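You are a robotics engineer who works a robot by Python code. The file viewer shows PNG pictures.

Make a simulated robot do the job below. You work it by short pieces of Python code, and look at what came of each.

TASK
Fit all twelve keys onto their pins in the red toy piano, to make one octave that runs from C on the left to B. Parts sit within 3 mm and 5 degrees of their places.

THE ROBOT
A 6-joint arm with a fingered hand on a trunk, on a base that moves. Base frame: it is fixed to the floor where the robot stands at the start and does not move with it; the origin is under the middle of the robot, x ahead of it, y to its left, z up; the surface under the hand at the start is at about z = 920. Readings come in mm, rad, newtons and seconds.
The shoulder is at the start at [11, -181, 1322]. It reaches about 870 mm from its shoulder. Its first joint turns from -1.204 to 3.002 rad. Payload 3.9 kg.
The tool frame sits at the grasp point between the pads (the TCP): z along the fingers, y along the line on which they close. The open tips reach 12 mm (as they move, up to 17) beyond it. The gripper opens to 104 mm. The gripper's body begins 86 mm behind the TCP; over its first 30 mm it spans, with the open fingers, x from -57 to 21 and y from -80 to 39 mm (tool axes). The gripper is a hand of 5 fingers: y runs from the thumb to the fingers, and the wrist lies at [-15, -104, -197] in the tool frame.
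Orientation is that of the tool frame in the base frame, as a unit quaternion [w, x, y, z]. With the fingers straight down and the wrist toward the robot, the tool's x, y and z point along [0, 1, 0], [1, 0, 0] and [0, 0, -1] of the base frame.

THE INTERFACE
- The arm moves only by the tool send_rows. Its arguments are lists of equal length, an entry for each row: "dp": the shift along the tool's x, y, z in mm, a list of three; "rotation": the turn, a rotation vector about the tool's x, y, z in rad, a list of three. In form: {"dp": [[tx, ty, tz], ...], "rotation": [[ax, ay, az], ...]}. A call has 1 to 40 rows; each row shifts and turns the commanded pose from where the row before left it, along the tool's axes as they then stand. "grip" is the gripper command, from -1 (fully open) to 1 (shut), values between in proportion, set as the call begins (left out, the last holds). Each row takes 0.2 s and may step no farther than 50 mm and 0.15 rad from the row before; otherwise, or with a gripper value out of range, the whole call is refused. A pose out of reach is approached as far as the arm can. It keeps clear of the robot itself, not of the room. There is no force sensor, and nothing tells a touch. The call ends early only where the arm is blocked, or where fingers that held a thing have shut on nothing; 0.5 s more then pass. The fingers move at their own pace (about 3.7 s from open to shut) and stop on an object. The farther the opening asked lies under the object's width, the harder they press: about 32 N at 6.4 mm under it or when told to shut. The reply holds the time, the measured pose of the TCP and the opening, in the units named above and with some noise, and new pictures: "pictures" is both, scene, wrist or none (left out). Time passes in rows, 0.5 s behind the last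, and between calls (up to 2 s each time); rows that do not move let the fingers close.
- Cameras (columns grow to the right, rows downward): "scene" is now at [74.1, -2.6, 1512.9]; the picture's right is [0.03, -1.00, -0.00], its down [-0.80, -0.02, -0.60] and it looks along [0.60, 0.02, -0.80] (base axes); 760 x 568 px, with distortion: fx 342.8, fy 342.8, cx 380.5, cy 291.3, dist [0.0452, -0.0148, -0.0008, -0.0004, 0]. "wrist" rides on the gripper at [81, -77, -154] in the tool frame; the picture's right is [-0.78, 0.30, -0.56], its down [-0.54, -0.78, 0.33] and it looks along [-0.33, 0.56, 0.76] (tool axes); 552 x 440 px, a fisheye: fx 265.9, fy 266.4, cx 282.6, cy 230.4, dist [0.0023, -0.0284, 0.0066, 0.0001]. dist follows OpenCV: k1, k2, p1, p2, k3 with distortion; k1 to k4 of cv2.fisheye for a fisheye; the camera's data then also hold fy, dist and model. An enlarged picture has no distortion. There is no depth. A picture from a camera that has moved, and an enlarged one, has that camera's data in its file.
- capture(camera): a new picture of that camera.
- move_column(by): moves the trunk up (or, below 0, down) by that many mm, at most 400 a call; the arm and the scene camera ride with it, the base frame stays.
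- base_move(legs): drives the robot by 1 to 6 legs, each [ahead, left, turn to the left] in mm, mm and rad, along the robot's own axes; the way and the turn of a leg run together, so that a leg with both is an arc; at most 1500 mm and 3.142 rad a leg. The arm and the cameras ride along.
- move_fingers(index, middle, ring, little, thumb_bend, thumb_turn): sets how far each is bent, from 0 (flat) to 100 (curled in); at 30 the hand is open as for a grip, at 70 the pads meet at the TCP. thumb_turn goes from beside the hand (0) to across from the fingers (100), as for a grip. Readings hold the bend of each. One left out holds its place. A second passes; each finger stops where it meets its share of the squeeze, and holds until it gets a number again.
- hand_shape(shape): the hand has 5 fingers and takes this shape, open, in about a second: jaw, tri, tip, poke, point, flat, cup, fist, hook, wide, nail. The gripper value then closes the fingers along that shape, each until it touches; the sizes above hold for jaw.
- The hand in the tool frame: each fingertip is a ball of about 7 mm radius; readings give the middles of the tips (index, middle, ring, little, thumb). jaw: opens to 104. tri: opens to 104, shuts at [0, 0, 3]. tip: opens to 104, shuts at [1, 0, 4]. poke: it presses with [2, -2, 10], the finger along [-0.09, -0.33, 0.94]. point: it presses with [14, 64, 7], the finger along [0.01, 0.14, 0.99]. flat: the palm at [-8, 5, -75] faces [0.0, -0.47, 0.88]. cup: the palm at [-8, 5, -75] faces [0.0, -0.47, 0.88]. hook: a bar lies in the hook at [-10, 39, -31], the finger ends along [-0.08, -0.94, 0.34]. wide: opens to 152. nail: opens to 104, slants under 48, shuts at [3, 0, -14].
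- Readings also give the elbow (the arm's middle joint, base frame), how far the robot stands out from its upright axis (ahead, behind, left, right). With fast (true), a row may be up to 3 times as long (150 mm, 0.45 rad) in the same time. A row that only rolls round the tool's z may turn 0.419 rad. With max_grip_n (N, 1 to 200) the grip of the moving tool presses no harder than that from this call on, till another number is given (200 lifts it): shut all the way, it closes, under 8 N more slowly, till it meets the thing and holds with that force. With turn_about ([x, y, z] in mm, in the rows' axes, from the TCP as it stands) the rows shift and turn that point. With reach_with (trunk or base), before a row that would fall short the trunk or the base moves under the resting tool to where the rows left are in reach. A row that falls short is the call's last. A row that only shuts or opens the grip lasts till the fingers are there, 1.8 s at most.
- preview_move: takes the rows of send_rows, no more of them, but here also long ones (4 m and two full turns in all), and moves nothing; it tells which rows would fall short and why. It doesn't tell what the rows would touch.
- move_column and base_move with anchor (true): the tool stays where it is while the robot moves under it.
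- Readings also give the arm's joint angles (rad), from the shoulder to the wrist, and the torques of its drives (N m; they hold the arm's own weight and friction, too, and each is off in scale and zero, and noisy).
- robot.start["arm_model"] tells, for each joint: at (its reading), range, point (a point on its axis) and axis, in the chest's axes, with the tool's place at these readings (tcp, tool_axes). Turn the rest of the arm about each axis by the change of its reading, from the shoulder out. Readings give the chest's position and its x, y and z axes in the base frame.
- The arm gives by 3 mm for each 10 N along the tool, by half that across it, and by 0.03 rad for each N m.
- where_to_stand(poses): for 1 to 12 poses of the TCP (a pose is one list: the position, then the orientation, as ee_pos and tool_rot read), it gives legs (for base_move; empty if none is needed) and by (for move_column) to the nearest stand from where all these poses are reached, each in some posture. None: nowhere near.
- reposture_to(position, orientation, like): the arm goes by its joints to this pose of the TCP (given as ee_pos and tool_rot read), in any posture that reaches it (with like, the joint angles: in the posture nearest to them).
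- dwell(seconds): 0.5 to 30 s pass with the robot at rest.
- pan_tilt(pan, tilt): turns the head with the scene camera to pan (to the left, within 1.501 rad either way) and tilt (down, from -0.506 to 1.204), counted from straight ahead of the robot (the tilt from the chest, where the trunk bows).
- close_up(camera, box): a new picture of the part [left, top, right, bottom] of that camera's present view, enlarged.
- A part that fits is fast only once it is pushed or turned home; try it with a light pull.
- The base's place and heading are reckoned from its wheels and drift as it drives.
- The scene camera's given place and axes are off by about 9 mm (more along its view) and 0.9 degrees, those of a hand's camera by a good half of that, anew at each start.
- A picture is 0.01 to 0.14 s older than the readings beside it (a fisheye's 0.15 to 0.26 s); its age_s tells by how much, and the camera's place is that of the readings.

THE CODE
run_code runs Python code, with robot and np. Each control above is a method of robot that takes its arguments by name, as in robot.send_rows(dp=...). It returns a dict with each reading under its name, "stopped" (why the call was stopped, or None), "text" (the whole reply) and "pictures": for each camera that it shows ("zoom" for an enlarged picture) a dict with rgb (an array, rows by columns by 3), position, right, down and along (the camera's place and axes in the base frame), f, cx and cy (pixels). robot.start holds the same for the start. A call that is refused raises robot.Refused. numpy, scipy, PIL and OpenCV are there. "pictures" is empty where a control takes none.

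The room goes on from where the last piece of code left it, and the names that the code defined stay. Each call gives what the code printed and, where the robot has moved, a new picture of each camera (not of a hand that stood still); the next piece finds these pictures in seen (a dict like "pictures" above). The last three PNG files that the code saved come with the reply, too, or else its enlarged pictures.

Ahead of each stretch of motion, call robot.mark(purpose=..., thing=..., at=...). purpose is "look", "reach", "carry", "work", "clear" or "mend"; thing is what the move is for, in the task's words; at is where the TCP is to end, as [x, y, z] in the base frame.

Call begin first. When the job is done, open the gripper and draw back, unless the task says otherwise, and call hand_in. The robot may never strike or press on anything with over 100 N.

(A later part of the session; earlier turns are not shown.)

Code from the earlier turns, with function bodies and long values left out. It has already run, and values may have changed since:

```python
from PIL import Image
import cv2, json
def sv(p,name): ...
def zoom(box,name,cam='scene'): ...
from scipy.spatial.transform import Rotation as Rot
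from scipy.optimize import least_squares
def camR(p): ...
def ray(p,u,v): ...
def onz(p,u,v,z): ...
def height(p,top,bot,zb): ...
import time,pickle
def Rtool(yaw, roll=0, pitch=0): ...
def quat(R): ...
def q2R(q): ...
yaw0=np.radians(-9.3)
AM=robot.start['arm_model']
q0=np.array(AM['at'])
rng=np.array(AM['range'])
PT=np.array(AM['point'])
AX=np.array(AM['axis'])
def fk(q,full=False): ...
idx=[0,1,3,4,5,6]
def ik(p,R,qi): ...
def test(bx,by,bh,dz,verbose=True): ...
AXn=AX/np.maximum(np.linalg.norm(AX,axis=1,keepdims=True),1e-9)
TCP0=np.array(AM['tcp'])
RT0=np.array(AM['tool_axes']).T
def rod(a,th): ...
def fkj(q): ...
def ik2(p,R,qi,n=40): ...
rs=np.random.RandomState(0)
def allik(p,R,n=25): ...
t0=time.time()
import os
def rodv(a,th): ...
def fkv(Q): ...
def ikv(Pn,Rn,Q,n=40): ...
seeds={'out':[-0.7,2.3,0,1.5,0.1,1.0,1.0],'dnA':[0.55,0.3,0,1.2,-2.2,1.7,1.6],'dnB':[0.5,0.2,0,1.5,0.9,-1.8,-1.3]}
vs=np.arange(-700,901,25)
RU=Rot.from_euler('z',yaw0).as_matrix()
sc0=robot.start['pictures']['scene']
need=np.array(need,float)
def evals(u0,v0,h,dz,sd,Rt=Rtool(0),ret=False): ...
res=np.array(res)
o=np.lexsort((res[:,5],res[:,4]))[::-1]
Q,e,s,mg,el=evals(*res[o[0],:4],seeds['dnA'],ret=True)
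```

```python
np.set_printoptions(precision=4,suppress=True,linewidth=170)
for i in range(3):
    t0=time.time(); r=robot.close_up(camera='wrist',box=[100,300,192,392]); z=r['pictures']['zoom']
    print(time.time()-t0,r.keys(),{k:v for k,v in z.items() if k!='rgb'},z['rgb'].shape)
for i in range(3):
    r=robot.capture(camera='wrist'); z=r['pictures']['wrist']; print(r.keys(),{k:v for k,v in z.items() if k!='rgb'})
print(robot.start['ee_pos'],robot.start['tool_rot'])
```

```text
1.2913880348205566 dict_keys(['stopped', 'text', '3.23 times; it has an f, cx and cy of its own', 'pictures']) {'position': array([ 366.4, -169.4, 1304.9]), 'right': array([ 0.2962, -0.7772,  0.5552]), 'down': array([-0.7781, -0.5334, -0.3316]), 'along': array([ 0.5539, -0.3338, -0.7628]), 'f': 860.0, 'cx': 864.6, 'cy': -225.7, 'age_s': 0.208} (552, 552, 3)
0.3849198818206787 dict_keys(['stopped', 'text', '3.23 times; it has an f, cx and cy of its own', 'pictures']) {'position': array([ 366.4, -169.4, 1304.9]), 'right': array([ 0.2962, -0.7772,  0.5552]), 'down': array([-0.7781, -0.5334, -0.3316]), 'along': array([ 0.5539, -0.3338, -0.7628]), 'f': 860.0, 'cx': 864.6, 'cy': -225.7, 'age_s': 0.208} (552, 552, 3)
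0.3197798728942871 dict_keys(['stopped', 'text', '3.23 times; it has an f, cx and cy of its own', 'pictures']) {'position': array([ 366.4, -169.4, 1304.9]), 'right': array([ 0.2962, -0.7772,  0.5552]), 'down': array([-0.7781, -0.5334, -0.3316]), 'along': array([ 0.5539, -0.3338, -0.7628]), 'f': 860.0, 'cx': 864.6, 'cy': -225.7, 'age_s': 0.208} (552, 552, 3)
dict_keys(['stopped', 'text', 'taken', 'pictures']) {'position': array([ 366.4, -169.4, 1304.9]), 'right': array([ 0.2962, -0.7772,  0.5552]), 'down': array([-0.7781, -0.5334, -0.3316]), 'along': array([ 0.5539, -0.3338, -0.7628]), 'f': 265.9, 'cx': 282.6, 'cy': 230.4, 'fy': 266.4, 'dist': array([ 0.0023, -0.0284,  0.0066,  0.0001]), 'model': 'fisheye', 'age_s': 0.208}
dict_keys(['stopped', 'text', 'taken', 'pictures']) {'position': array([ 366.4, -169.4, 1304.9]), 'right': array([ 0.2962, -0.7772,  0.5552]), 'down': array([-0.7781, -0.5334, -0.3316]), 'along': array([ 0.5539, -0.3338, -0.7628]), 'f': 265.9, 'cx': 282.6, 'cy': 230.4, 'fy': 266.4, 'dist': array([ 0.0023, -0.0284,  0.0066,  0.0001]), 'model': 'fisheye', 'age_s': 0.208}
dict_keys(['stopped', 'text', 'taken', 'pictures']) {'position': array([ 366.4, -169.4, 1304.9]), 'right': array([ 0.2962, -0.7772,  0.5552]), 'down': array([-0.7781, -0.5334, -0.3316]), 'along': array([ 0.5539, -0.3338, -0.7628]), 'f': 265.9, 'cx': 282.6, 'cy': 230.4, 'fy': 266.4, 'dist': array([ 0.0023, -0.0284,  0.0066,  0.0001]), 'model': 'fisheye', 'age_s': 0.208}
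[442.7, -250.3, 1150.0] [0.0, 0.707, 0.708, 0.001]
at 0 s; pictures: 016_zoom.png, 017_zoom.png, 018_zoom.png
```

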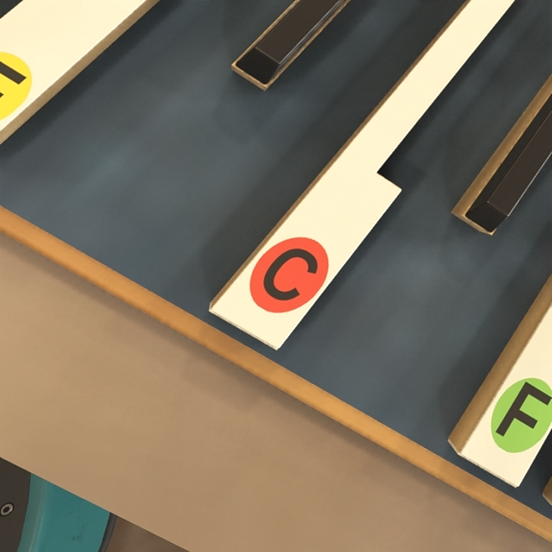

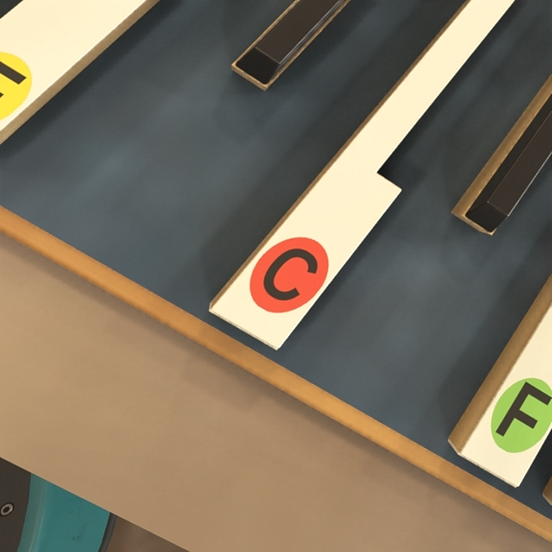

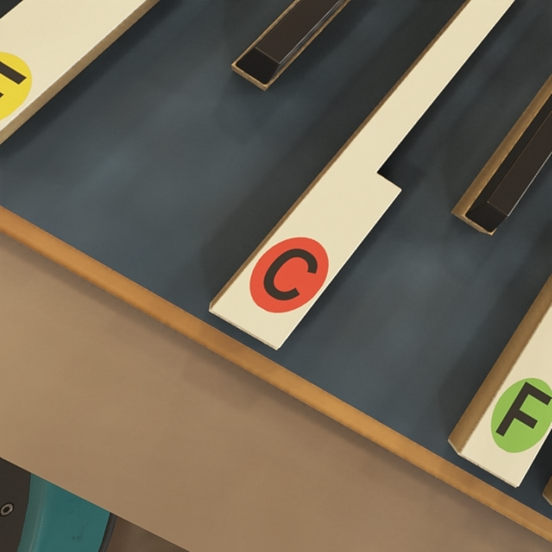

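```python
from scipy import ndimage as ndi
CORR={'scene':np.zeros(6),'wrist':np.zeros(6)}   # rotvec, shift in camera axes
def ortho(M): U,_,Vt=np.linalg.svd(M); return U@Vt
def rv(r): return cv2.Rodrigues(np.asarray(r,float))[0]
class View:
    def __init__(s,cam):
        s.cam=cam; s.raw=robot.capture(camera=cam)['pictures'][cam]
        s.R0=ortho(camR(s.raw)); s.p0=np.array(s.raw['position'],float); s.tiles=[]; s.adj=np.zeros(6)
def vpose(s,corr=None,adj=None):
    c=CORR[s.cam] if corr is None else corr; a=s.adj if adj is None else adj
    R=s.R0@rv(c[:3]); p=s.p0+s.R0@c[3:]
    return rv(a[:3])@R,p+a[3:]
def nproj(s,X,pose=None):
    R,p=vpose(s) if pose is None else pose; C=(np.atleast_2d(X)-p)@R; return C[:,:2]/C[:,2:]
def rawpix(s,n):
    p=s.raw; K=np.array([[p['f'],0,p['cx']],[0,p['fy'],p['cy']],[0,0,1]]); D=np.array(p['dist'],float)
    if p['model']=='fisheye': return cv2.fisheye.distortPoints(n[None].astype(float),K,D)[0]
    return cv2.projectPoints(np.c_[n,np.ones(len(n))],np.zeros(3),np.zeros(3),K,D)[0][:,0]
def tmargin(t,n):
    uv=n*t['f']+[t['cx'],t['cy']]; h,w=t['rgb'].shape[:2]
    return np.minimum(np.minimum(uv[:,0],w-1-uv[:,0]),np.minimum(uv[:,1],h-1-uv[:,1]))
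def addtile(s,box):
    t=robot.close_up(camera=s.cam,box=[int(round(b)) for b in box])['pictures']['zoom']; t['box']=box; s.tiles.append(t); return t
def cover(s,X,size=None,mg=25):
    n=nproj(s,X); uv=rawpix(s,n); H,W=s.raw['rgb'].shape[:2]
    bw,bh=size or ((124,93) if s.cam=='scene' else (80,80))
    todo=(uv[:,0]>8)&(uv[:,0]<W-8)&(uv[:,1]>8)&(uv[:,1]<H-8)&(np.linalg.norm(n,axis=1)<1.75)
    for t in s.tiles: todo&=tmargin(t,n)<mg
    k=0
    while todo.any() and k<60:
        k+=1; I=np.where(todo)[0]; i=I[np.argmin(uv[I,0]+0.3*uv[I,1])]
        cand=[uv[i]+[a*bw,b*bh] for a in(0,.2,.38) for b in(-.38,-.2,0,.2,.38)]
        c=max(cand,key=lambda c:((np.abs(uv[I]-c)<[bw*.42,bh*.42]).all(1)).sum())
        c=np.clip(c,[bw/2,bh/2],[W-bw/2,H-bh/2])
        t=addtile(s,[c[0]-bw/2,c[1]-bh/2,c[0]+bw/2,c[1]+bh/2]); todo&=tmargin(t,n)<mg; todo[i]=False
    return len(s.tiles)
def render(s,n,shape):
    out=np.zeros((len(n),3),np.uint8); best=np.zeros(len(n))
    for t in s.tiles:
        m=tmargin(t,n); k=m>best
        if not k.any(): continue
        uv=(n*t['f']+[t['cx'],t['cy']]).astype(np.float32).reshape(*shape,2)
        im=cv2.remap(t['rgb'],uv[...,0],uv[...,1],cv2.INTER_LINEAR).reshape(-1,3); out[k]=im[k]; best[k]=m[k]
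    return out.reshape(*shape,3)
def plan(s,R,o,xr,yr,sc,z=0):
    # picture of plane z in frame (R,o): x up, y left
    xs=np.arange(xr[1],xr[0],-1/sc); ys=np.arange(yr[1],yr[0],-1/sc); Xg,Yg=np.meshgrid(xs,ys,indexing='ij')
    X=np.c_[Xg.ravel(),Yg.ravel(),np.full(Xg.size,z)]@R.T+o
    return render(s,nproj(s,X),Xg.shape)
def grid(ur,vr,z,st=12): 
    U,V=np.meshgrid(np.arange(ur[0],ur[1]+1,st),np.arange(vr[0],vr[1]+1,st)); return np.c_[U.ravel(),V.ravel(),np.full(U.size,z)]@RU.T
S0=View('scene'); W0=View('wrist'); st0=robot.start
def tipsW(r): return np.array(r['fingertips'])@q2R(r['tool_rot']).T+r['ee_pos']
print(cover(S0,np.r_[grid((320,630),(-360,210),935),grid((330,740),(260,490),950),tipsW(st0)]))
print(cover(W0,np.r_[grid((320,630),(-360,210),935),grid((450,740),(260,490),970),tipsW(st0)]))
a=plan(S0,RU,np.zeros(3),(310,650),(-370,230),2,943); b=plan(W0,RU,np.zeros(3),(310,650),(-370,230),2,943)
Image.fromarray(a).save('a.png'); Image.fromarray(b).save('b.png')
```

```text
13
16
at 0 s; pictures: a.png, b.png
```

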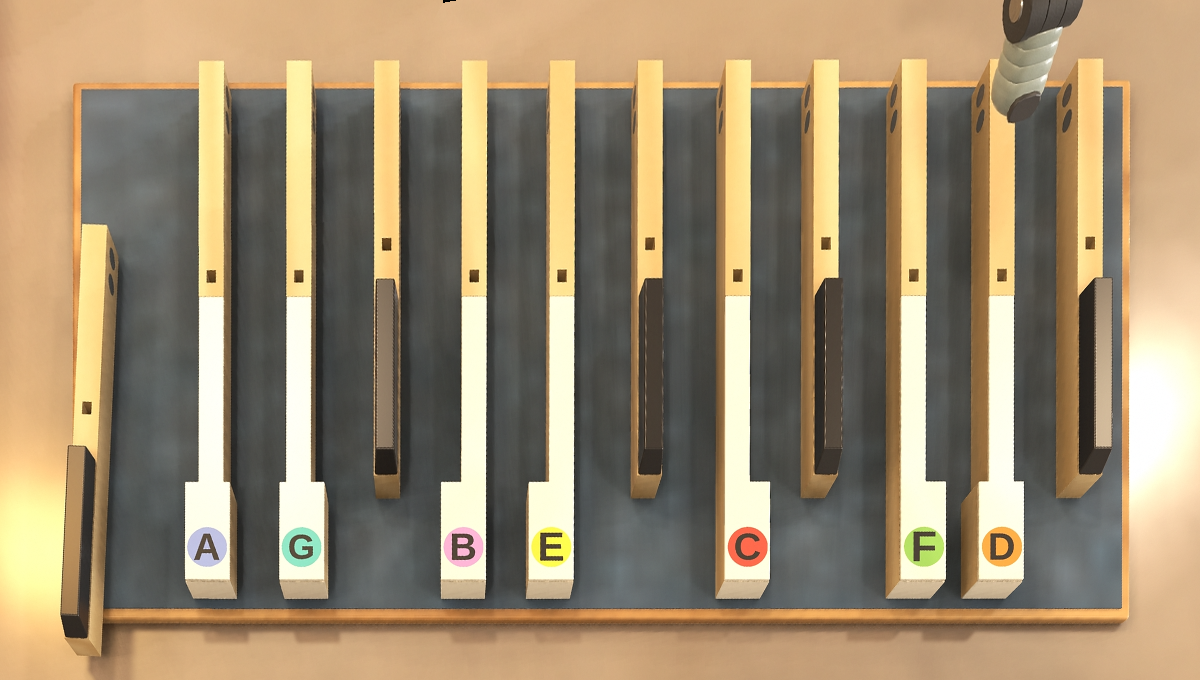

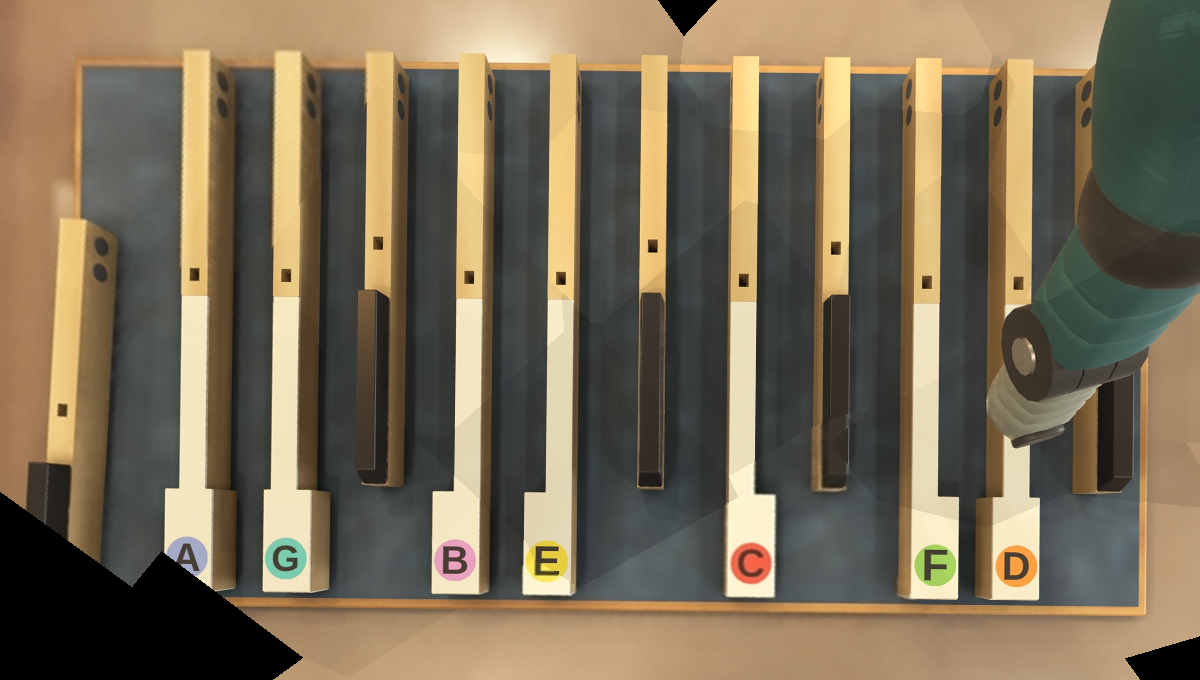

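```python
def show(r):
    print('t',r['time'],'stopped',r['stopped'],'pos',r['ee_pos'],'uv',(RU.T@r['ee_pos']).round(1),'grip',r['grip_width'],'q',r['joint angles'])
LOG=[]
tgt=RU@np.array([-28,110,0]); hd=np.radians(20)+yaw0
x,y,h=st0['robot x, y, heading']; dth=hd-h
d=Rot.from_euler('z',-h).as_matrix()[:2,:2]@(tgt[:2]-[x,y])
Vm=np.array([[np.sin(dth),-(1-np.cos(dth))],[1-np.cos(dth),np.sin(dth)]])/dth
leg=np.linalg.solve(Vm,d); print(tgt,leg,dth)
robot.mark(purpose='reach',thing='key C',at=[449,-214,945])
r=robot.base_move(legs=[[float(leg[0]),float(leg[1]),float(dth)]]); print(r['text'])
r=robot.pan_tilt(pan=-0.3,tilt=0.929); LOG.append(r); print(r['text']); st1=r
```

```text
[ -9.8555 113.079    0.    ] [  4.1443 113.7611] 0.18175022996339324
time: 1.9
ee_pos: [474.0, -54.9, 1149.9]
tool_rot: [-0.002, 0.639, 0.769, 0.001]
grip_width: 103.6
shape: jaw
bend: [30.0, 30.0, 30.0, 30.0, 30.0, 97.0]
fingertips: [[5.6, 58.2, 2.3], [-11.0, 59.4, 3.7], [-27.8, 59.1, -0.7], [-43.0, 56.8, -19.2], [-0.4, -59.2, 2.0]]
joint angles: [-0.38, 2.374, 0.0, 2.377, 0.78, -0.534, 1.744]
joint torques: [10.56, 7.03, -0.37, -2.82, -0.52, -0.1, 0.11]
elbow: [193.2, -271.1, 1530.4]
trunk travel left (down, up): [-424.0, 33.0]
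robot x, y, heading: [-8.3, 112.4, 0.183]
stands out: [518.0, 294.0, 285.0, 495.0]
chest position: [-34.4, 102.8, 1321.7]
chest axes: [[0.9834, 0.1814, -0.0041], [-0.1814, 0.9834, 0.0028], [0.0045, -0.002, 1.0]]
head pan, tilt: [0.024, 0.929]
time: 3.1
ee_pos: [473.9, -54.5, 1149.5]
tool_rot: [-0.002, 0.639, 0.769, 0.0]
grip_width: 103.6
shape: jaw
bend: [30.0, 30.0, 30.0, 30.0, 30.0, 97.0]
fingertips: [[5.6, 58.2, 2.3], [-11.0, 59.4, 3.7], [-27.8, 59.1, -0.7], [-43.0, 56.8, -19.2], [-0.4, -59.2, 2.0]]
joint angles: [-0.38, 2.379, 0.0, 2.377, 0.777, -0.532, 1.751]
joint torques: [9.82, 6.82, -0.31, -2.77, -0.49, -0.11, 0.11]
elbow: [192.9, -268.8, 1530.7]
trunk travel left (down, up): [-424.0, 33.0]
robot x, y, heading: [-8.2, 112.1, 0.183]
stands out: [518.0, 294.0, 285.0, 493.0]
chest position: [-34.2, 102.4, 1321.7]
chest axes: [[0.9834, 0.1814, -0.0042], [-0.1814, 0.9834, 0.003], [0.0047, -0.0022, 1.0]]
head pan, tilt: [-0.3, 0.929]
at 3 s; pictures: scene, wrist
```

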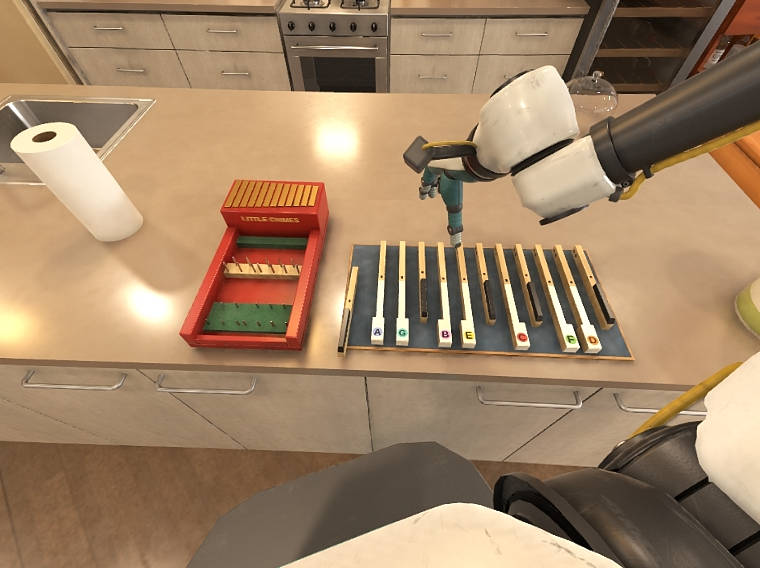

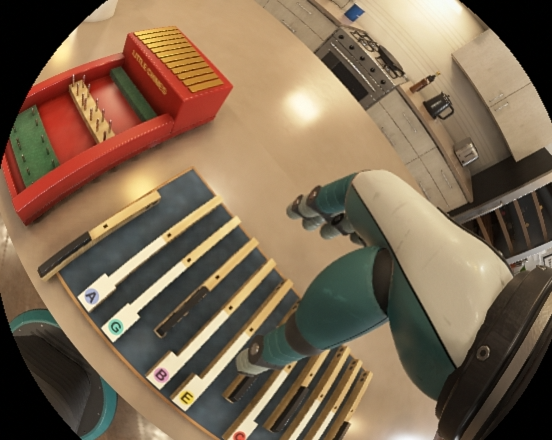

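```python
S1=View('scene'); W1=View('wrist')
print(cover(S1,np.r_[grid((320,630),(-360,210),935),grid((330,740),(260,490),950),tipsW(st1)]))
print(cover(W1,np.r_[grid((320,630),(-200,210),935),grid((330,740),(260,490),960),tipsW(st1)]))
a=plan(S1,RU,np.zeros(3),(310,700),(230,530),2.5,948); b=plan(W1,RU,np.zeros(3),(310,700),(230,530),2.5,948)
Image.fromarray(np.hstack([a,b])).save('a.png')
def tochest(p,R,r):
    Rc=ortho(np.array(r['chest axes']).T); return Rc.T@(np.array(p)-r['chest position']),Rc.T@R
for p in [[478,-139,1070],[478,-315,940],[478,-315,990],[478,-271,940],[405,186,950],[474,450,965],[474,450,1020],[474,300,965]]:
    pw=RU@p; q_,e=ik2(*tochest(pw,Rtool(yaw0),st1),np.array(seeds['dnA'],float))
    print(p,q_.round(2),round(e,1),robot.where_to_stand(poses=[list(pw)+quat(Rtool(yaw0))])['text'].replace('\n',' '))
```

```text
13
17
[478, -139, 1070] [ 0.25  1.14  0.    1.39 -1.4   1.6   1.81] 0.0 legs: [] by: 0.0
[478, -315, 940] [ 0.28  1.08  0.    0.64 -1.52  1.67  1.08] 0.0 legs: [[0.0, -150.0, 0.0]] by: 0.0
[478, -315, 990] [ 0.22  1.17  0.    0.76 -1.41  1.7   1.18] 0.0 legs: [[0.0, -75.0, 0.0]] by: 0.0
[478, -271, 940] [ 0.17  1.08  0.    0.85 -1.44  1.59  1.23] 0.0 legs: [[0.0, -75.0, 0.0]] by: 0.0
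[405, 186, 950] [ 0.3   0.14  0.    1.69 -2.39  1.7   2.11] 0.0 legs: [] by: 0.0
[474, 450, 965] [ 0.95 -0.3   0.    0.59 -2.76  1.22  2.06] 0.0 legs: [[75.0, 75.0, 0.0]] by: -100.0
[474, 450, 1020] [ 0.97 -0.32  0.    0.74 -2.78  1.37  2.14] 0.0 legs: [[75.0, 75.0, 0.0]] by: 0.0
[474, 300, 965] [ 0.62 -0.08  0.    1.25 -2.62  1.59  2.04] 0.0 legs: [] by: -100.0
at 3 s; pictures: scene, wrist, a.png
```

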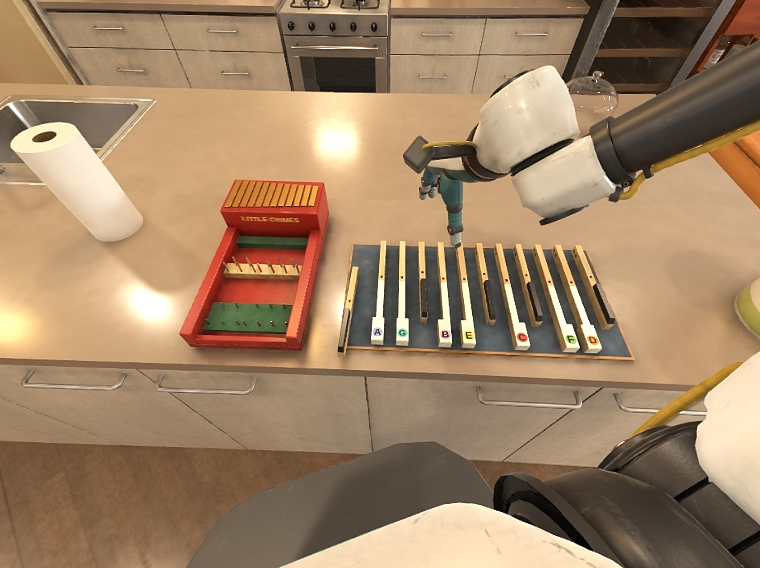

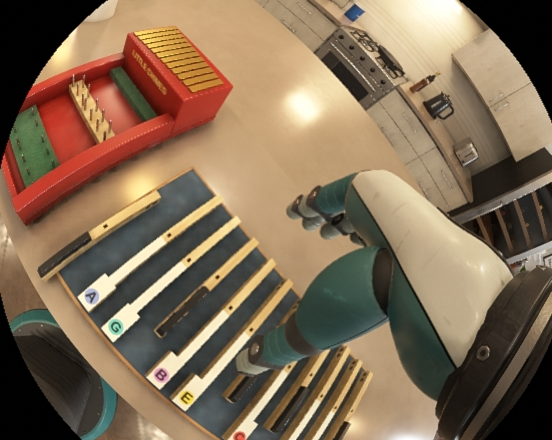

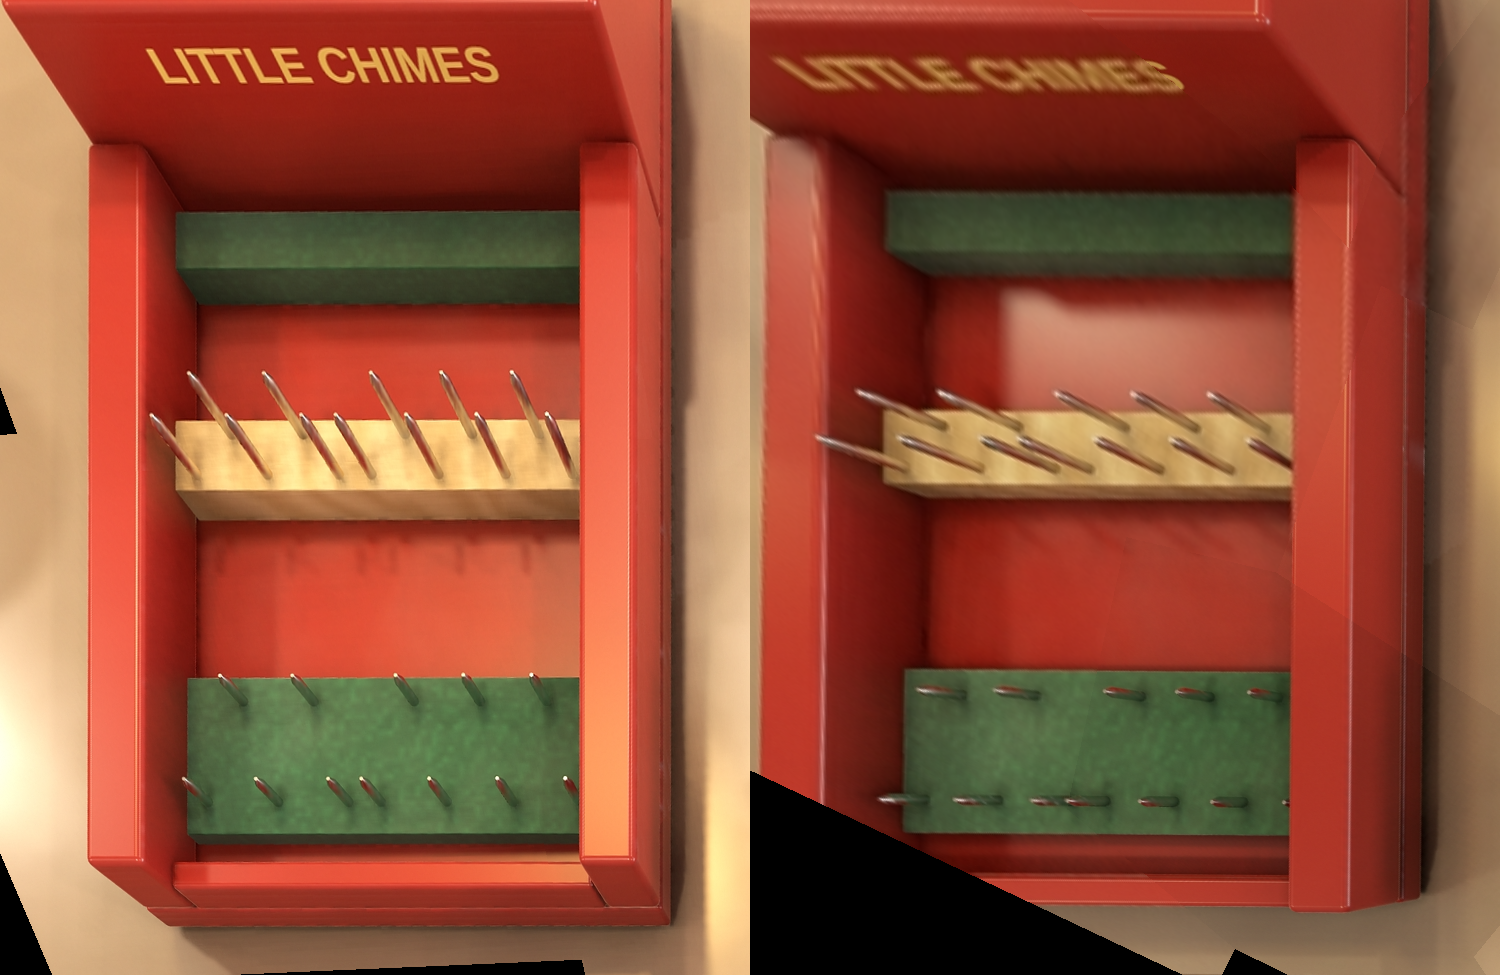

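```python
def rel(p0,R0,p1,R1): return R0.T@(np.array(p1)-p0), Rot.from_matrix(R0.T@R1).as_rotvec()
pc=np.array(st1['ee_pos']); Rc=q2R(st1['tool_rot'])
for p in [[478,-139,945],[478,-315,940],[478,-271,940],[474,450,965],[474,380,965],[474,300,965]]:
    d,w=rel(pc,Rc,RU@p,Rtool(yaw0))
    print(p,robot.preview_move(dp=[d.tolist()],rotation=[w.tolist()])['text'])
for z in [945,970,1020]:
    print(z,[ (v,robot.where_to_stand(poses=[list(RU@[474,v,z])+quat(Rtool(yaw0))])['text'].replace('\n',' ').replace('legs: ','')) for v in range(-300,460,75)])
```

```text
[478, -139, 945] would fall short: row 1 (row 1: the arm can't take that pose from this posture; short by 93.0 mm and 0.436 rad; another posture of the arm reaches the last pose; with reach_with the robot looks for a place from which the rows are in reach)
fingertips at the last pose, as now bent (base frame): [[452.0, -155.0, 944.0], [469.0, -157.0, 943.0], [486.0, -159.0, 947.0], [500.0, -164.0, 966.0], [439.0, -271.0, 945.0]]
[478, -315, 940] would fall short: row 1 (row 1: the arm can't take that pose from this posture; short by 302.0 mm and 0.942 rad; another posture of the arm reaches the last pose; with reach_with the robot looks for a place from which the rows are in reach)
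fingertips at the last pose, as now bent (base frame): [[424.0, -329.0, 939.0], [441.0, -330.0, 938.0], [457.0, -333.0, 942.0], [472.0, -338.0, 961.0], [410.0, -445.0, 940.0]]
[478, -271, 940] would fall short: row 1 (row 1: the arm can't take that pose from this posture; short by 260.0 mm and 0.89 rad; another posture of the arm reaches the last pose; with reach_with the robot looks for a place from which the rows are in reach)
fingertips at the last pose, as now bent (base frame): [[431.0, -285.0, 939.0], [448.0, -287.0, 938.0], [464.0, -290.0, 942.0], [479.0, -294.0, 961.0], [418.0, -402.0, 940.0]]
[474, 450, 965] would fall short: row 1 (row 1: joint 2 at its end (1 is at the shoulder); short by 408.0 mm and 1.065 rad; another posture of the arm reaches the last pose; with reach_with the robot looks for a place from which the rows are in reach)
fingertips at the last pose, as now bent (base frame): [[544.0, 427.0, 963.0], [561.0, 425.0, 962.0], [578.0, 422.0, 966.0], [593.0, 418.0, 985.0], [531.0, 310.0, 964.0]]
[474, 380, 965] would fall short: row 1 (row 1: joint 2 at its end (1 is at the shoulder); short by 336.0 mm and 1.03 rad; another posture of the arm reaches the last pose; with reach_with the robot looks for a place from which the rows are in reach)
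fingertips at the last pose, as now bent (base frame): [[533.0, 358.0, 963.0], [550.0, 356.0, 962.0], [567.0, 353.0, 966.0], [581.0, 349.0, 985.0], [520.0, 241.0, 964.0]]
[474, 300, 965] would fall short: row 1 (row 1: joint 2 at its end (1 is at the shoulder); short by 258.0 mm and 0.942 rad; another posture of the arm reaches the last pose; with reach_with the robot looks for a place from which the rows are in reach)
fingertips at the last pose, as now bent (base frame): [[520.0, 279.0, 963.0], [537.0, 277.0, 962.0], [554.0, 274.0, 966.0], [568.0, 270.0, 985.0], [507.0, 162.0, 964.0]]
945 [(-300, '[[0.0, -150.0, 0.0]] by: 0.0'), (-225, '[[0.0, -75.0, 0.0]] by: 0.0'), (-150, '[] by: 0.0'), (-75, '[] by: 0.0'), (0, '[] by: 0.0'), (75, '[] by: 0.0'), (150, '[] by: 0.0'), (225, '[] by: 0.0'), (300, '[] by: -100.0'), (375, '[] by: -200.0'), (450, '[[75.0, 150.0, 0.0]] by: 0.0')]
970 [(-300, '[[0.0, -75.0, 0.0]] by: 0.0'), (-225, '[[0.0, -75.0, 0.0]] by: 0.0'), (-150, '[] by: 0.0'), (-75, '[] by: 0.0'), (0, '[] by: 0.0'), (75, '[] by: 0.0'), (150, '[] by: 0.0'), (225, '[] by: 0.0'), (300, '[] by: -100.0'), (375, '[] by: -200.0'), (450, '[[75.0, 75.0, 0.0]] by: -100.0')]
1020 [(-300, '[[-75.0, -150.0, 0.0]] by: 0.0'), (-225, '[[0.0, -75.0, 0.0]] by: 0.0'), (-150, '[] by: 0.0'), (-75, '[] by: 0.0'), (0, '[] by: 0.0'), (75, '[] by: 0.0'), (150, '[] by: 0.0'), (225, '[] by: 0.0'), (300, '[] by: 0.0'), (375, '[[0.0, 0.0, 0.262]] by: 0.0'), (450, '[[75.0, 75.0, 0.0]] by: 0.0')]
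at 3 s; pictures: scene, wrist
```

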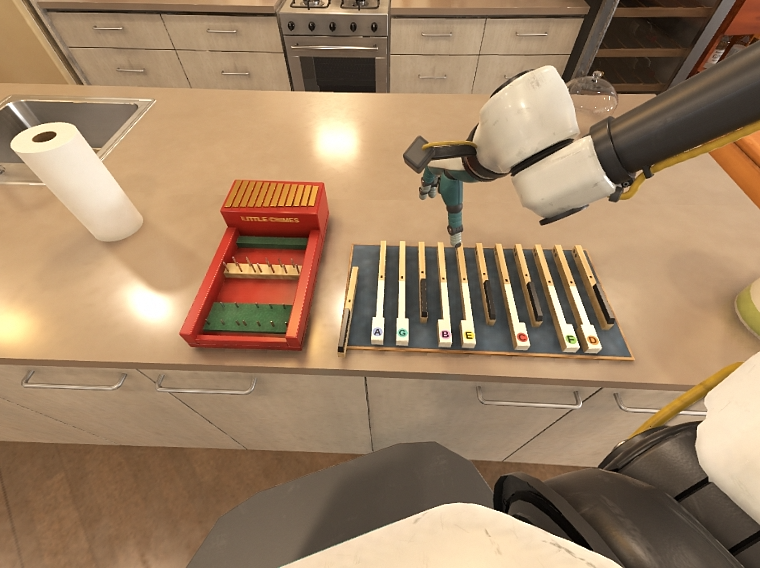

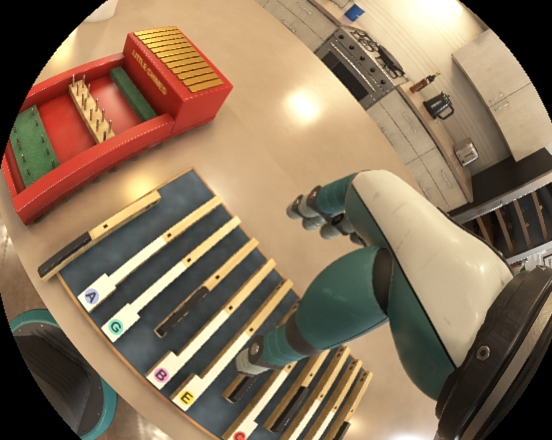

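```python
pw=RU@[476,-139,1075]; qg,e=ik2(*tochest(pw,Rtool(yaw0),st1),np.array(seeds['dnA'],float)); qs=np.array(st1['joint angles'])
Rc_=ortho(np.array(st1['chest axes']).T)
for s_ in np.linspace(0,1,9):
    p,R,J,ps=fkj(qs+(qg-qs)*s_); print((Rc_@p+st1['chest position']).round(),(ps[[2,4]]@Rc_.T+st1['chest position']).round().tolist())
print(qg, onz(S1.raw,740,310,920), onz(S1.raw,590,115,920))
```

```text
[ 473.  -51. 1153.] [[193.0, -268.0, 1533.0], [372.0, -85.0, 1351.0]]
[ 510.  -22. 1219.] [[172.0, -307.0, 1506.0], [387.0, -116.0, 1380.0]]
[ 518.  -17. 1273.] [[153.0, -338.0, 1471.0], [395.0, -154.0, 1400.0]]
[ 510.  -33. 1300.] [[139.0, -362.0, 1430.0], [398.0, -193.0, 1409.0]]
[ 498.  -62. 1295.] [[129.0, -378.0, 1384.0], [401.0, -232.0, 1404.0]]
[ 487. -101. 1261.] [[126.0, -384.0, 1336.0], [405.0, -266.0, 1387.0]]
[ 479. -143. 1206.] [[129.0, -382.0, 1288.0], [413.0, -294.0, 1358.0]]
[ 467. -183. 1141.] [[137.0, -371.0, 1242.0], [427.0, -313.0, 1319.0]]
[ 447. -214. 1075.] [[151.0, -351.0, 1199.0], [445.0, -320.0, 1272.0]]
[ 0.2405  1.1519  0.      1.4047 -1.3883  1.5907  1.8231] [ 371.4303 -665.2474  920.    ] [1150.1249 -738.3063  920.    ]
at 3 s; pictures: none, as the robot has not moved
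```

```python
robot.mark(purpose='reach',thing='key C',at=[447,-214,945])
r=robot.reposture_to(position=pw.tolist(),orientation=[float(x) for x in quat(Rtool(yaw0))],like=qg.tolist()); print(r['text']); LOG.append(r)
r=robot.hand_shape(shape='tri'); print(r['text']); LOG.append(r); st2=r
CMD=[pw.copy(),Rtool(yaw0)]
```

```text
time: 7.7
ee_pos: [447.6, -213.2, 1076.6]
tool_rot: [0.001, 0.081, 0.997, -0.002]
grip_width: 103.7
shape: jaw
bend: [30.0, 30.0, 30.0, 30.0, 30.0, 97.0]
fingertips: [[5.6, 58.2, 2.3], [-11.0, 59.4, 3.7], [-27.8, 59.1, -0.7], [-43.0, 56.8, -19.2], [-0.4, -59.2, 2.0]]
joint angles: [0.239, 1.157, 0.0, 1.429, -1.388, 1.585, 1.843]
joint torques: [9.28, 14.5, -0.59, 2.72, 1.56, -0.05, 0.13]
elbow: [152.5, -350.0, 1197.8]
trunk travel left (down, up): [-424.0, 33.0]
robot x, y, heading: [-8.2, 112.1, 0.183]
stands out: [456.0, 294.0, 285.0, 609.0]
chest position: [-33.5, 101.5, 1321.5]
chest axes: [[0.9834, 0.1814, -0.004], [-0.1814, 0.9834, 0.0041], [0.0047, -0.0033, 1.0]]
head pan, tilt: [-0.3, 0.929]
time: 8.6
ee_pos: [447.6, -213.4, 1076.6]
tool_rot: [0.001, 0.081, 0.997, -0.002]
grip_width: 102.4
shape: tri
bend: [31.0, 30.0, 92.0, 92.0, 30.0, 97.0]
fingertips: [[8.4, 57.9, 3.0], [-8.8, 58.9, 4.2], [-24.8, -8.1, -49.7], [-36.9, -9.5, -55.8], [-0.4, -59.2, 2.0]]
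joint angles: [0.239, 1.159, 0.0, 1.428, -1.388, 1.585, 1.843]
joint torques: [8.7, 14.43, -0.41, 2.84, 1.51, -0.14, 0.14]
elbow: [152.5, -350.0, 1197.8]
trunk travel left (down, up): [-424.0, 33.0]
robot x, y, heading: [-8.2, 112.1, 0.183]
stands out: [454.0, 294.0, 285.0, 609.0]
chest position: [-33.5, 101.4, 1321.5]
chest axes: [[0.9834, 0.1814, -0.004], [-0.1814, 0.9834, 0.0042], [0.0047, -0.0034, 1.0]]
head pan, tilt: [-0.3, 0.929]
at 9 s; pictures: scene, wrist
```

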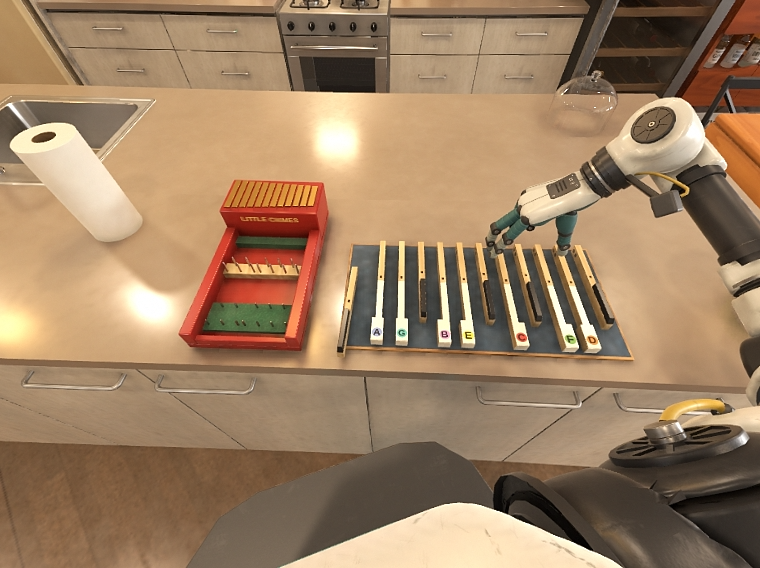

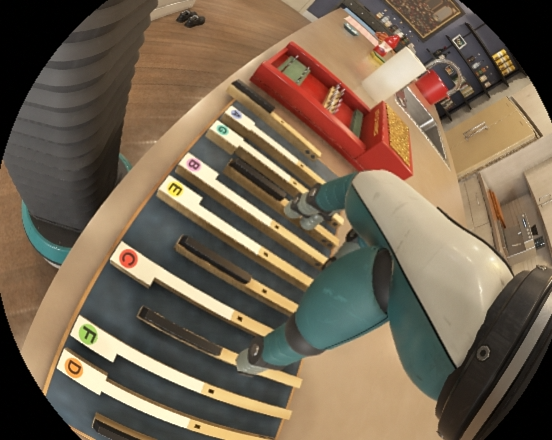

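```python
S2=View('scene'); W2=View('wrist')
print(cover(S2,np.r_[grid((340,630),(-330,200),935),tipsW(st2)]))
print(cover(W2,np.r_[grid((340,630),(-290,200),940),grid((330,640),(280,470),950,25),tipsW(st2)]))
names=['b1','A','G','b2','B','E','b3','C','b4','F','D','b5']
px=dict(zip(names,[(87,408),(211,276),(298.5,276),(386.5,244),(474,276),(562,275.5),(650,243.5),(737.5,275),(826,243),(913.5,275),(1001.5,275),(1090,243)]))
H0={k:RU@np.array([650-v[1]/2,230-v[0]/2,943]) for k,v in px.items()}
def findhole(s,P,R=RU,rad=16,sc=6):
    im=plan(s,R,P,(-rad,rad),(-rad,rad),sc); g=cv2.GaussianBlur(im[...,0].astype(np.float32),(0,0),1)
    cl=cv2.morphologyEx(g,cv2.MORPH_CLOSE,np.ones((int(8*sc)|1,1),np.uint8)); m=(g<0.68*cl)&(cl>150)
    lab,n=ndi.label(m); best=None
    for i,sl in enumerate(ndi.find_objects(lab)):
        h=(sl[0].stop-sl[0].start)/sc; w=(sl[1].stop-sl[1].start)/sc; a=(lab==i+1).sum()/sc**2
        if 4.5<h<8 and 3.5<w<7 and a>18:
            cy,cx=ndi.center_of_mass(lab==i+1); d=np.array([rad-cy/sc,rad-cx/sc,0])
            if best is None or np.linalg.norm(d)<np.linalg.norm(best[0]): best=(d,h,w)
    return None if best is None else (P+R@best[0],best[1],best[2])
VW=dict(S0=S0,W0=W0,S1=S1,W1=W1,S2=S2,W2=W2); HO=[]
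for vn,s in VW.items():
    o=[]
    for k in names:
        f_=findhole(s,H0[k],rad=18)
        if f_: HO.append((vn,k,nproj(s,f_[0])[0])); o.append((k,(RU.T@(f_[0]-H0[k]))[:2].round(1).tolist()))
    print(vn,o)
Image.fromarray(plan(W2,RU,np.zeros(3),(330,640),(-300,0),3,943)).save('a.png')
def look(s,P,half,n=400,up=None):
    # virtual camera aimed at P, half = half-width in mm at P
    R,p=vpose(s); d=P-p; d/=np.linalg.norm(d); u_=np.array([0,0,1.]) if up is None else up
    x=u_-d*(u_@d); x/=np.linalg.norm(x); y=np.cross(-d,x); Rv=np.array([x,y,-d]).T
    sc=n/2/half; return plan(s,Rv,P,(-half,half),(-half,half),sc)[:n,:n].copy(),(Rv,P,half,sc)
ims=[];LK={}
for vn,st in [('S0',st0),('S1',st1),('S2',st2),('W2',st2)]:
    col=[]
    for j in (0,4):
        im,fr=look(VW[vn],tipsW(st)[j],20,300); LK[vn,j]=fr; cv2.circle(im,(150,150),int(7*7.5),(255,0,0),1); col.append(im)
    ims.append(np.vstack(col))
Image.fromarray(np.hstack(ims)).save('b.png')
```

```text
7
23
S0 [('b1', [0.3, 0.3]), ('A', [-0.0, 0.1]), ('G', [0.0, 0.0]), ('b2', [0.1, 0.1]), ('B', [0.2, 0.1]), ('E', [0.0, 0.3]), ('b3', [0.1, 0.2]), ('C', [-0.0, 0.1]), ('b4', [-0.0, 0.3]), ('F', [0.1, 0.1]), ('D', [0.1, 0.0]), ('b5', [0.2, 0.2])]
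W0 [('b1', [-0.9, 12.5]), ('A', [1.0, 8.4]), ('G', [0.5, 6.3]), ('b2', [0.7, 4.3]), ('B', [-0.5, 2.5]), ('E', [-1.2, 0.8]), ('b3', [-1.1, -1.2]), ('C', [-2.5, -2.9]), ('b4', [-2.3, -4.7]), ('F', [-3.4, -6.4]), ('D', [-3.9, -8.2])]
S1 [('b1', [0.9, 0.9]), ('A', [0.8, 0.8]), ('G', [0.8, 0.8]), ('b2', [0.9, 0.9]), ('B', [1.1, 0.7]), ('E', [1.0, 0.8]), ('b3', [1.1, 0.8]), ('C', [1.2, 0.6]), ('b4', [1.2, 0.8]), ('F', [1.4, 0.4]), ('D', [1.4, 0.4]), ('b5', [1.6, 0.5])]
W1 [('b1', [-1.6, 4.2]), ('A', [0.6, 0.5]), ('G', [0.2, -1.5]), ('b2', [0.5, -3.3]), ('B', [-0.5, -5.2]), ('E', [-1.1, -7.3]), ('C', [-2.0, -11.1]), ('b4', [-1.7, -12.8]), ('F', [-2.7, -14.8])]
S2 [('b1', [1.0, 1.1]), ('A', [0.9, 0.9]), ('G', [1.0, 0.8]), ('b2', [1.1, 0.9]), ('B', [1.3, 0.8]), ('E', [1.2, 0.9]), ('b3', [1.2, 0.9]), ('C', [1.2, 0.7]), ('b4', [1.3, 0.9]), ('F', [1.4, 0.6]), ('D', [1.7, 0.3]), ('b5', [1.8, 0.5])]
W2 [('b1', [-2.1, 8.5]), ('A', [0.8, 4.8]), ('G', [0.4, 2.6]), ('B', [-0.2, -1.7]), ('E', [-0.7, -3.8]), ('b3', [-0.1, -6.1]), ('C', [-1.5, -8.4]), ('F', [-2.2, -12.9]), ('D', [-2.5, -15.4])]
at 9 s; pictures: a.png, b.png
```

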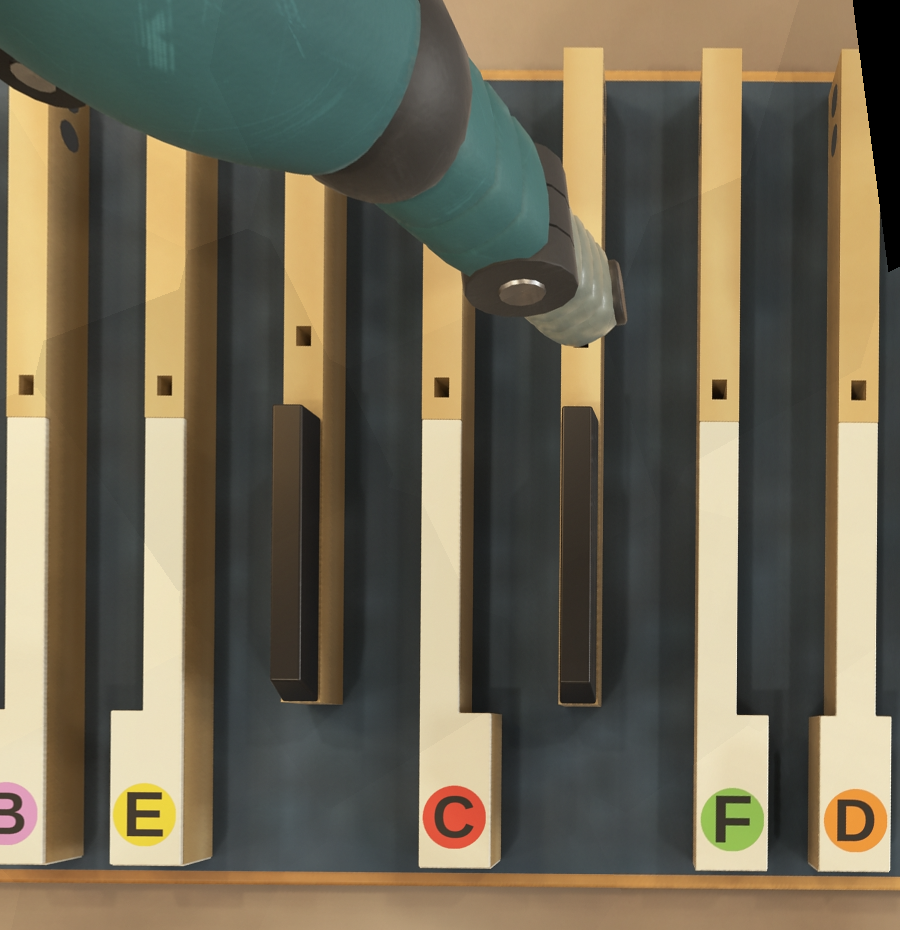

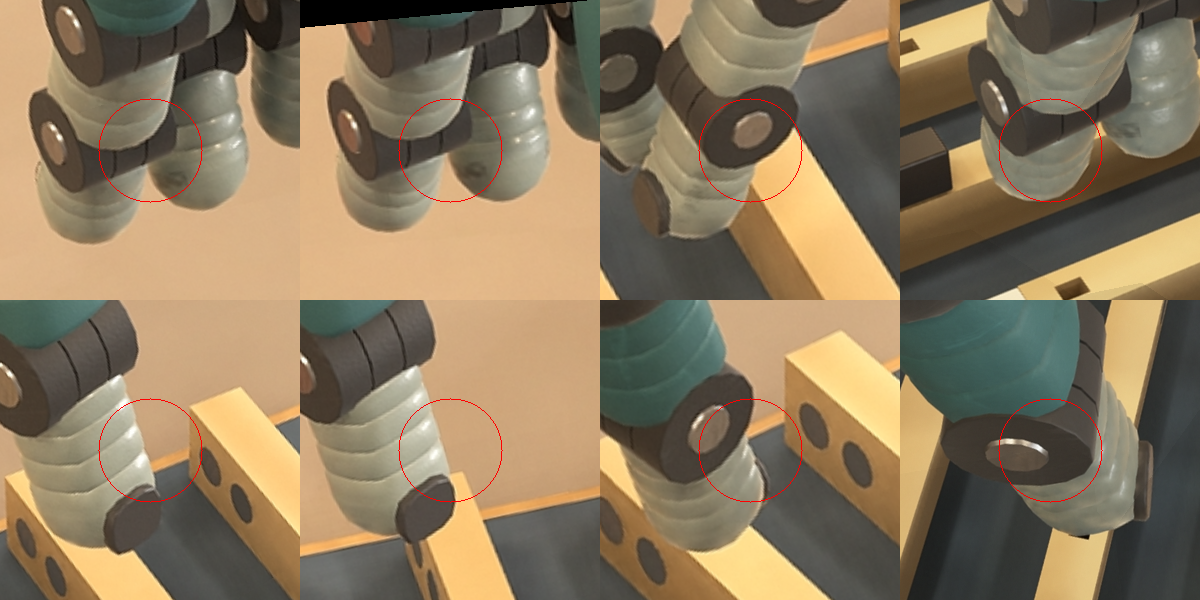

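```python
TIPO=[]
for (vn,j),(a,b) in {('S0',0):(88,194),('S0',4):(97,196),('S1',0):(87,182),('S1',4):(94,184),('S2',0):(92,190),('S2',4):(105,197),('W2',0):(136,150),('W2',4):(190,180)}.items():
    Rv,P_,half,sc=LK[vn,j]; X=P_+Rv@np.array([half-b/sc,half-a/sc,0]); TIPO.append((vn,P_.copy(),nproj(VW[vn],X)[0]))
def poseX(s,corr,adj=np.zeros(6),odo=None):
    R,p=vpose(s,corr,adj)
    if odo is not None: Rz=rv([0,0,odo[2]]); R,p=Rz@R,Rz@p+[odo[0],odo[1],0]
    return R,p
vns=list(VW)
def unp(x):
    return x[:6],x[6:12],x[12:15],x[15:15+36].reshape(6,6),x[51],x[52:].reshape(12,2)
SA=np.r_[[.001]*3,[.4]*3]
def resf(x):
    cs,cw,odo,adj,zk,hp=unp(x); out=[cs/np.r_[[.012]*3,6,6,10],cw/np.r_[[.007]*3,3.5,3.5,6],odo/[3,3,.005],(adj/SA).ravel()]
    ps={vn:poseX(VW[vn],cs if vn[0]=='S' else cw,adj[i],odo if vn[1]=='0' else None) for i,vn in enumerate(vns)}
    for vn,k,n in HO: out.append((nproj(None,np.r_[hp[names.index(k)],zk],ps[vn])[0]-n)/(0.0004 if vn[0]=='S' else .0008))
    for vn,P_,n in TIPO:
        ps_=poseX(VW[vn],cs if vn[0]=='S' else cw); out.append((nproj(None,P_,ps_)[0]-n)*np.linalg.norm(P_-ps_[1])/1.0)
    return np.concatenate(out)
x0=np.r_[np.zeros(51),943,np.array([H0[k][:2] for k in names]).ravel()]
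s=least_squares(resf,x0,loss='soft_l1',x_scale='jac'); cs,cw,odo,adj,zk,hp=unp(s.x); sd=np.sqrt(np.diag(np.linalg.inv(s.jac.T@s.jac)))
print(s.cost,cs,cw,odo,zk,sd[:12],sd[51],sep='\n'); print((np.c_[hp,np.zeros(12)]@RU).round(1)); print(s.fun[-16:].round(1)); print(adj)
```

```text
10.945023459991738
[ 0.0037  0.0004  0.0076  6.6593 -1.4188 -5.568 ]
[ 0.0025  0.002  -0.0009  1.5035  2.6834 11.642 ]
[-0.202   0.0365  0.0021]
949.1355103044565
[0.0036 0.0032 0.003  2.2583 2.1768 2.1089 0.0024 0.0019 0.0031 0.708  0.9448 1.1943]
1.269264989478447
[[ 448.4  181.2    0. ]
 [ 513.9  118.4    0. ]
 [ 513.6   74.6    0. ]
 [ 529.3   30.6    0. ]
 [ 513.   -13.2    0. ]
 [ 512.8  -57.1    0. ]
 [ 528.5 -101.2    0. ]
 [ 512.2 -144.9    0. ]
 [ 527.9 -189.     0. ]
 [ 511.6 -232.7    0. ]
 [ 511.3 -276.7    0. ]
 [ 527.  -320.7    0. ]]
[ 0.5  0.1  0.4 -0.3  0.1  1.3 -0.1  0.5  0.3  0.3 -1.3 -1.1 -0.4 -1.5  1.6 -1.5]
[[-0.0003 -0.0001 -0.0005 -0.0277 -0.0763  0.0732]
 [-0.0002 -0.0002  0.0004  0.0241  0.077   0.0424]
 [ 0.0002 -0.0002  0.0002  0.0589  0.0593  0.0187]
 [ 0.0004  0.001  -0.0003 -0.3974 -0.0149 -0.2962]
 [ 0.0002 -0.0001  0.0002  0.039   0.0357 -0.0041]
 [ 0.0002 -0.0004 -0.0003  0.2136 -0.0817  0.1137]]
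at 9 s; pictures: none, as the robot has not moved
```

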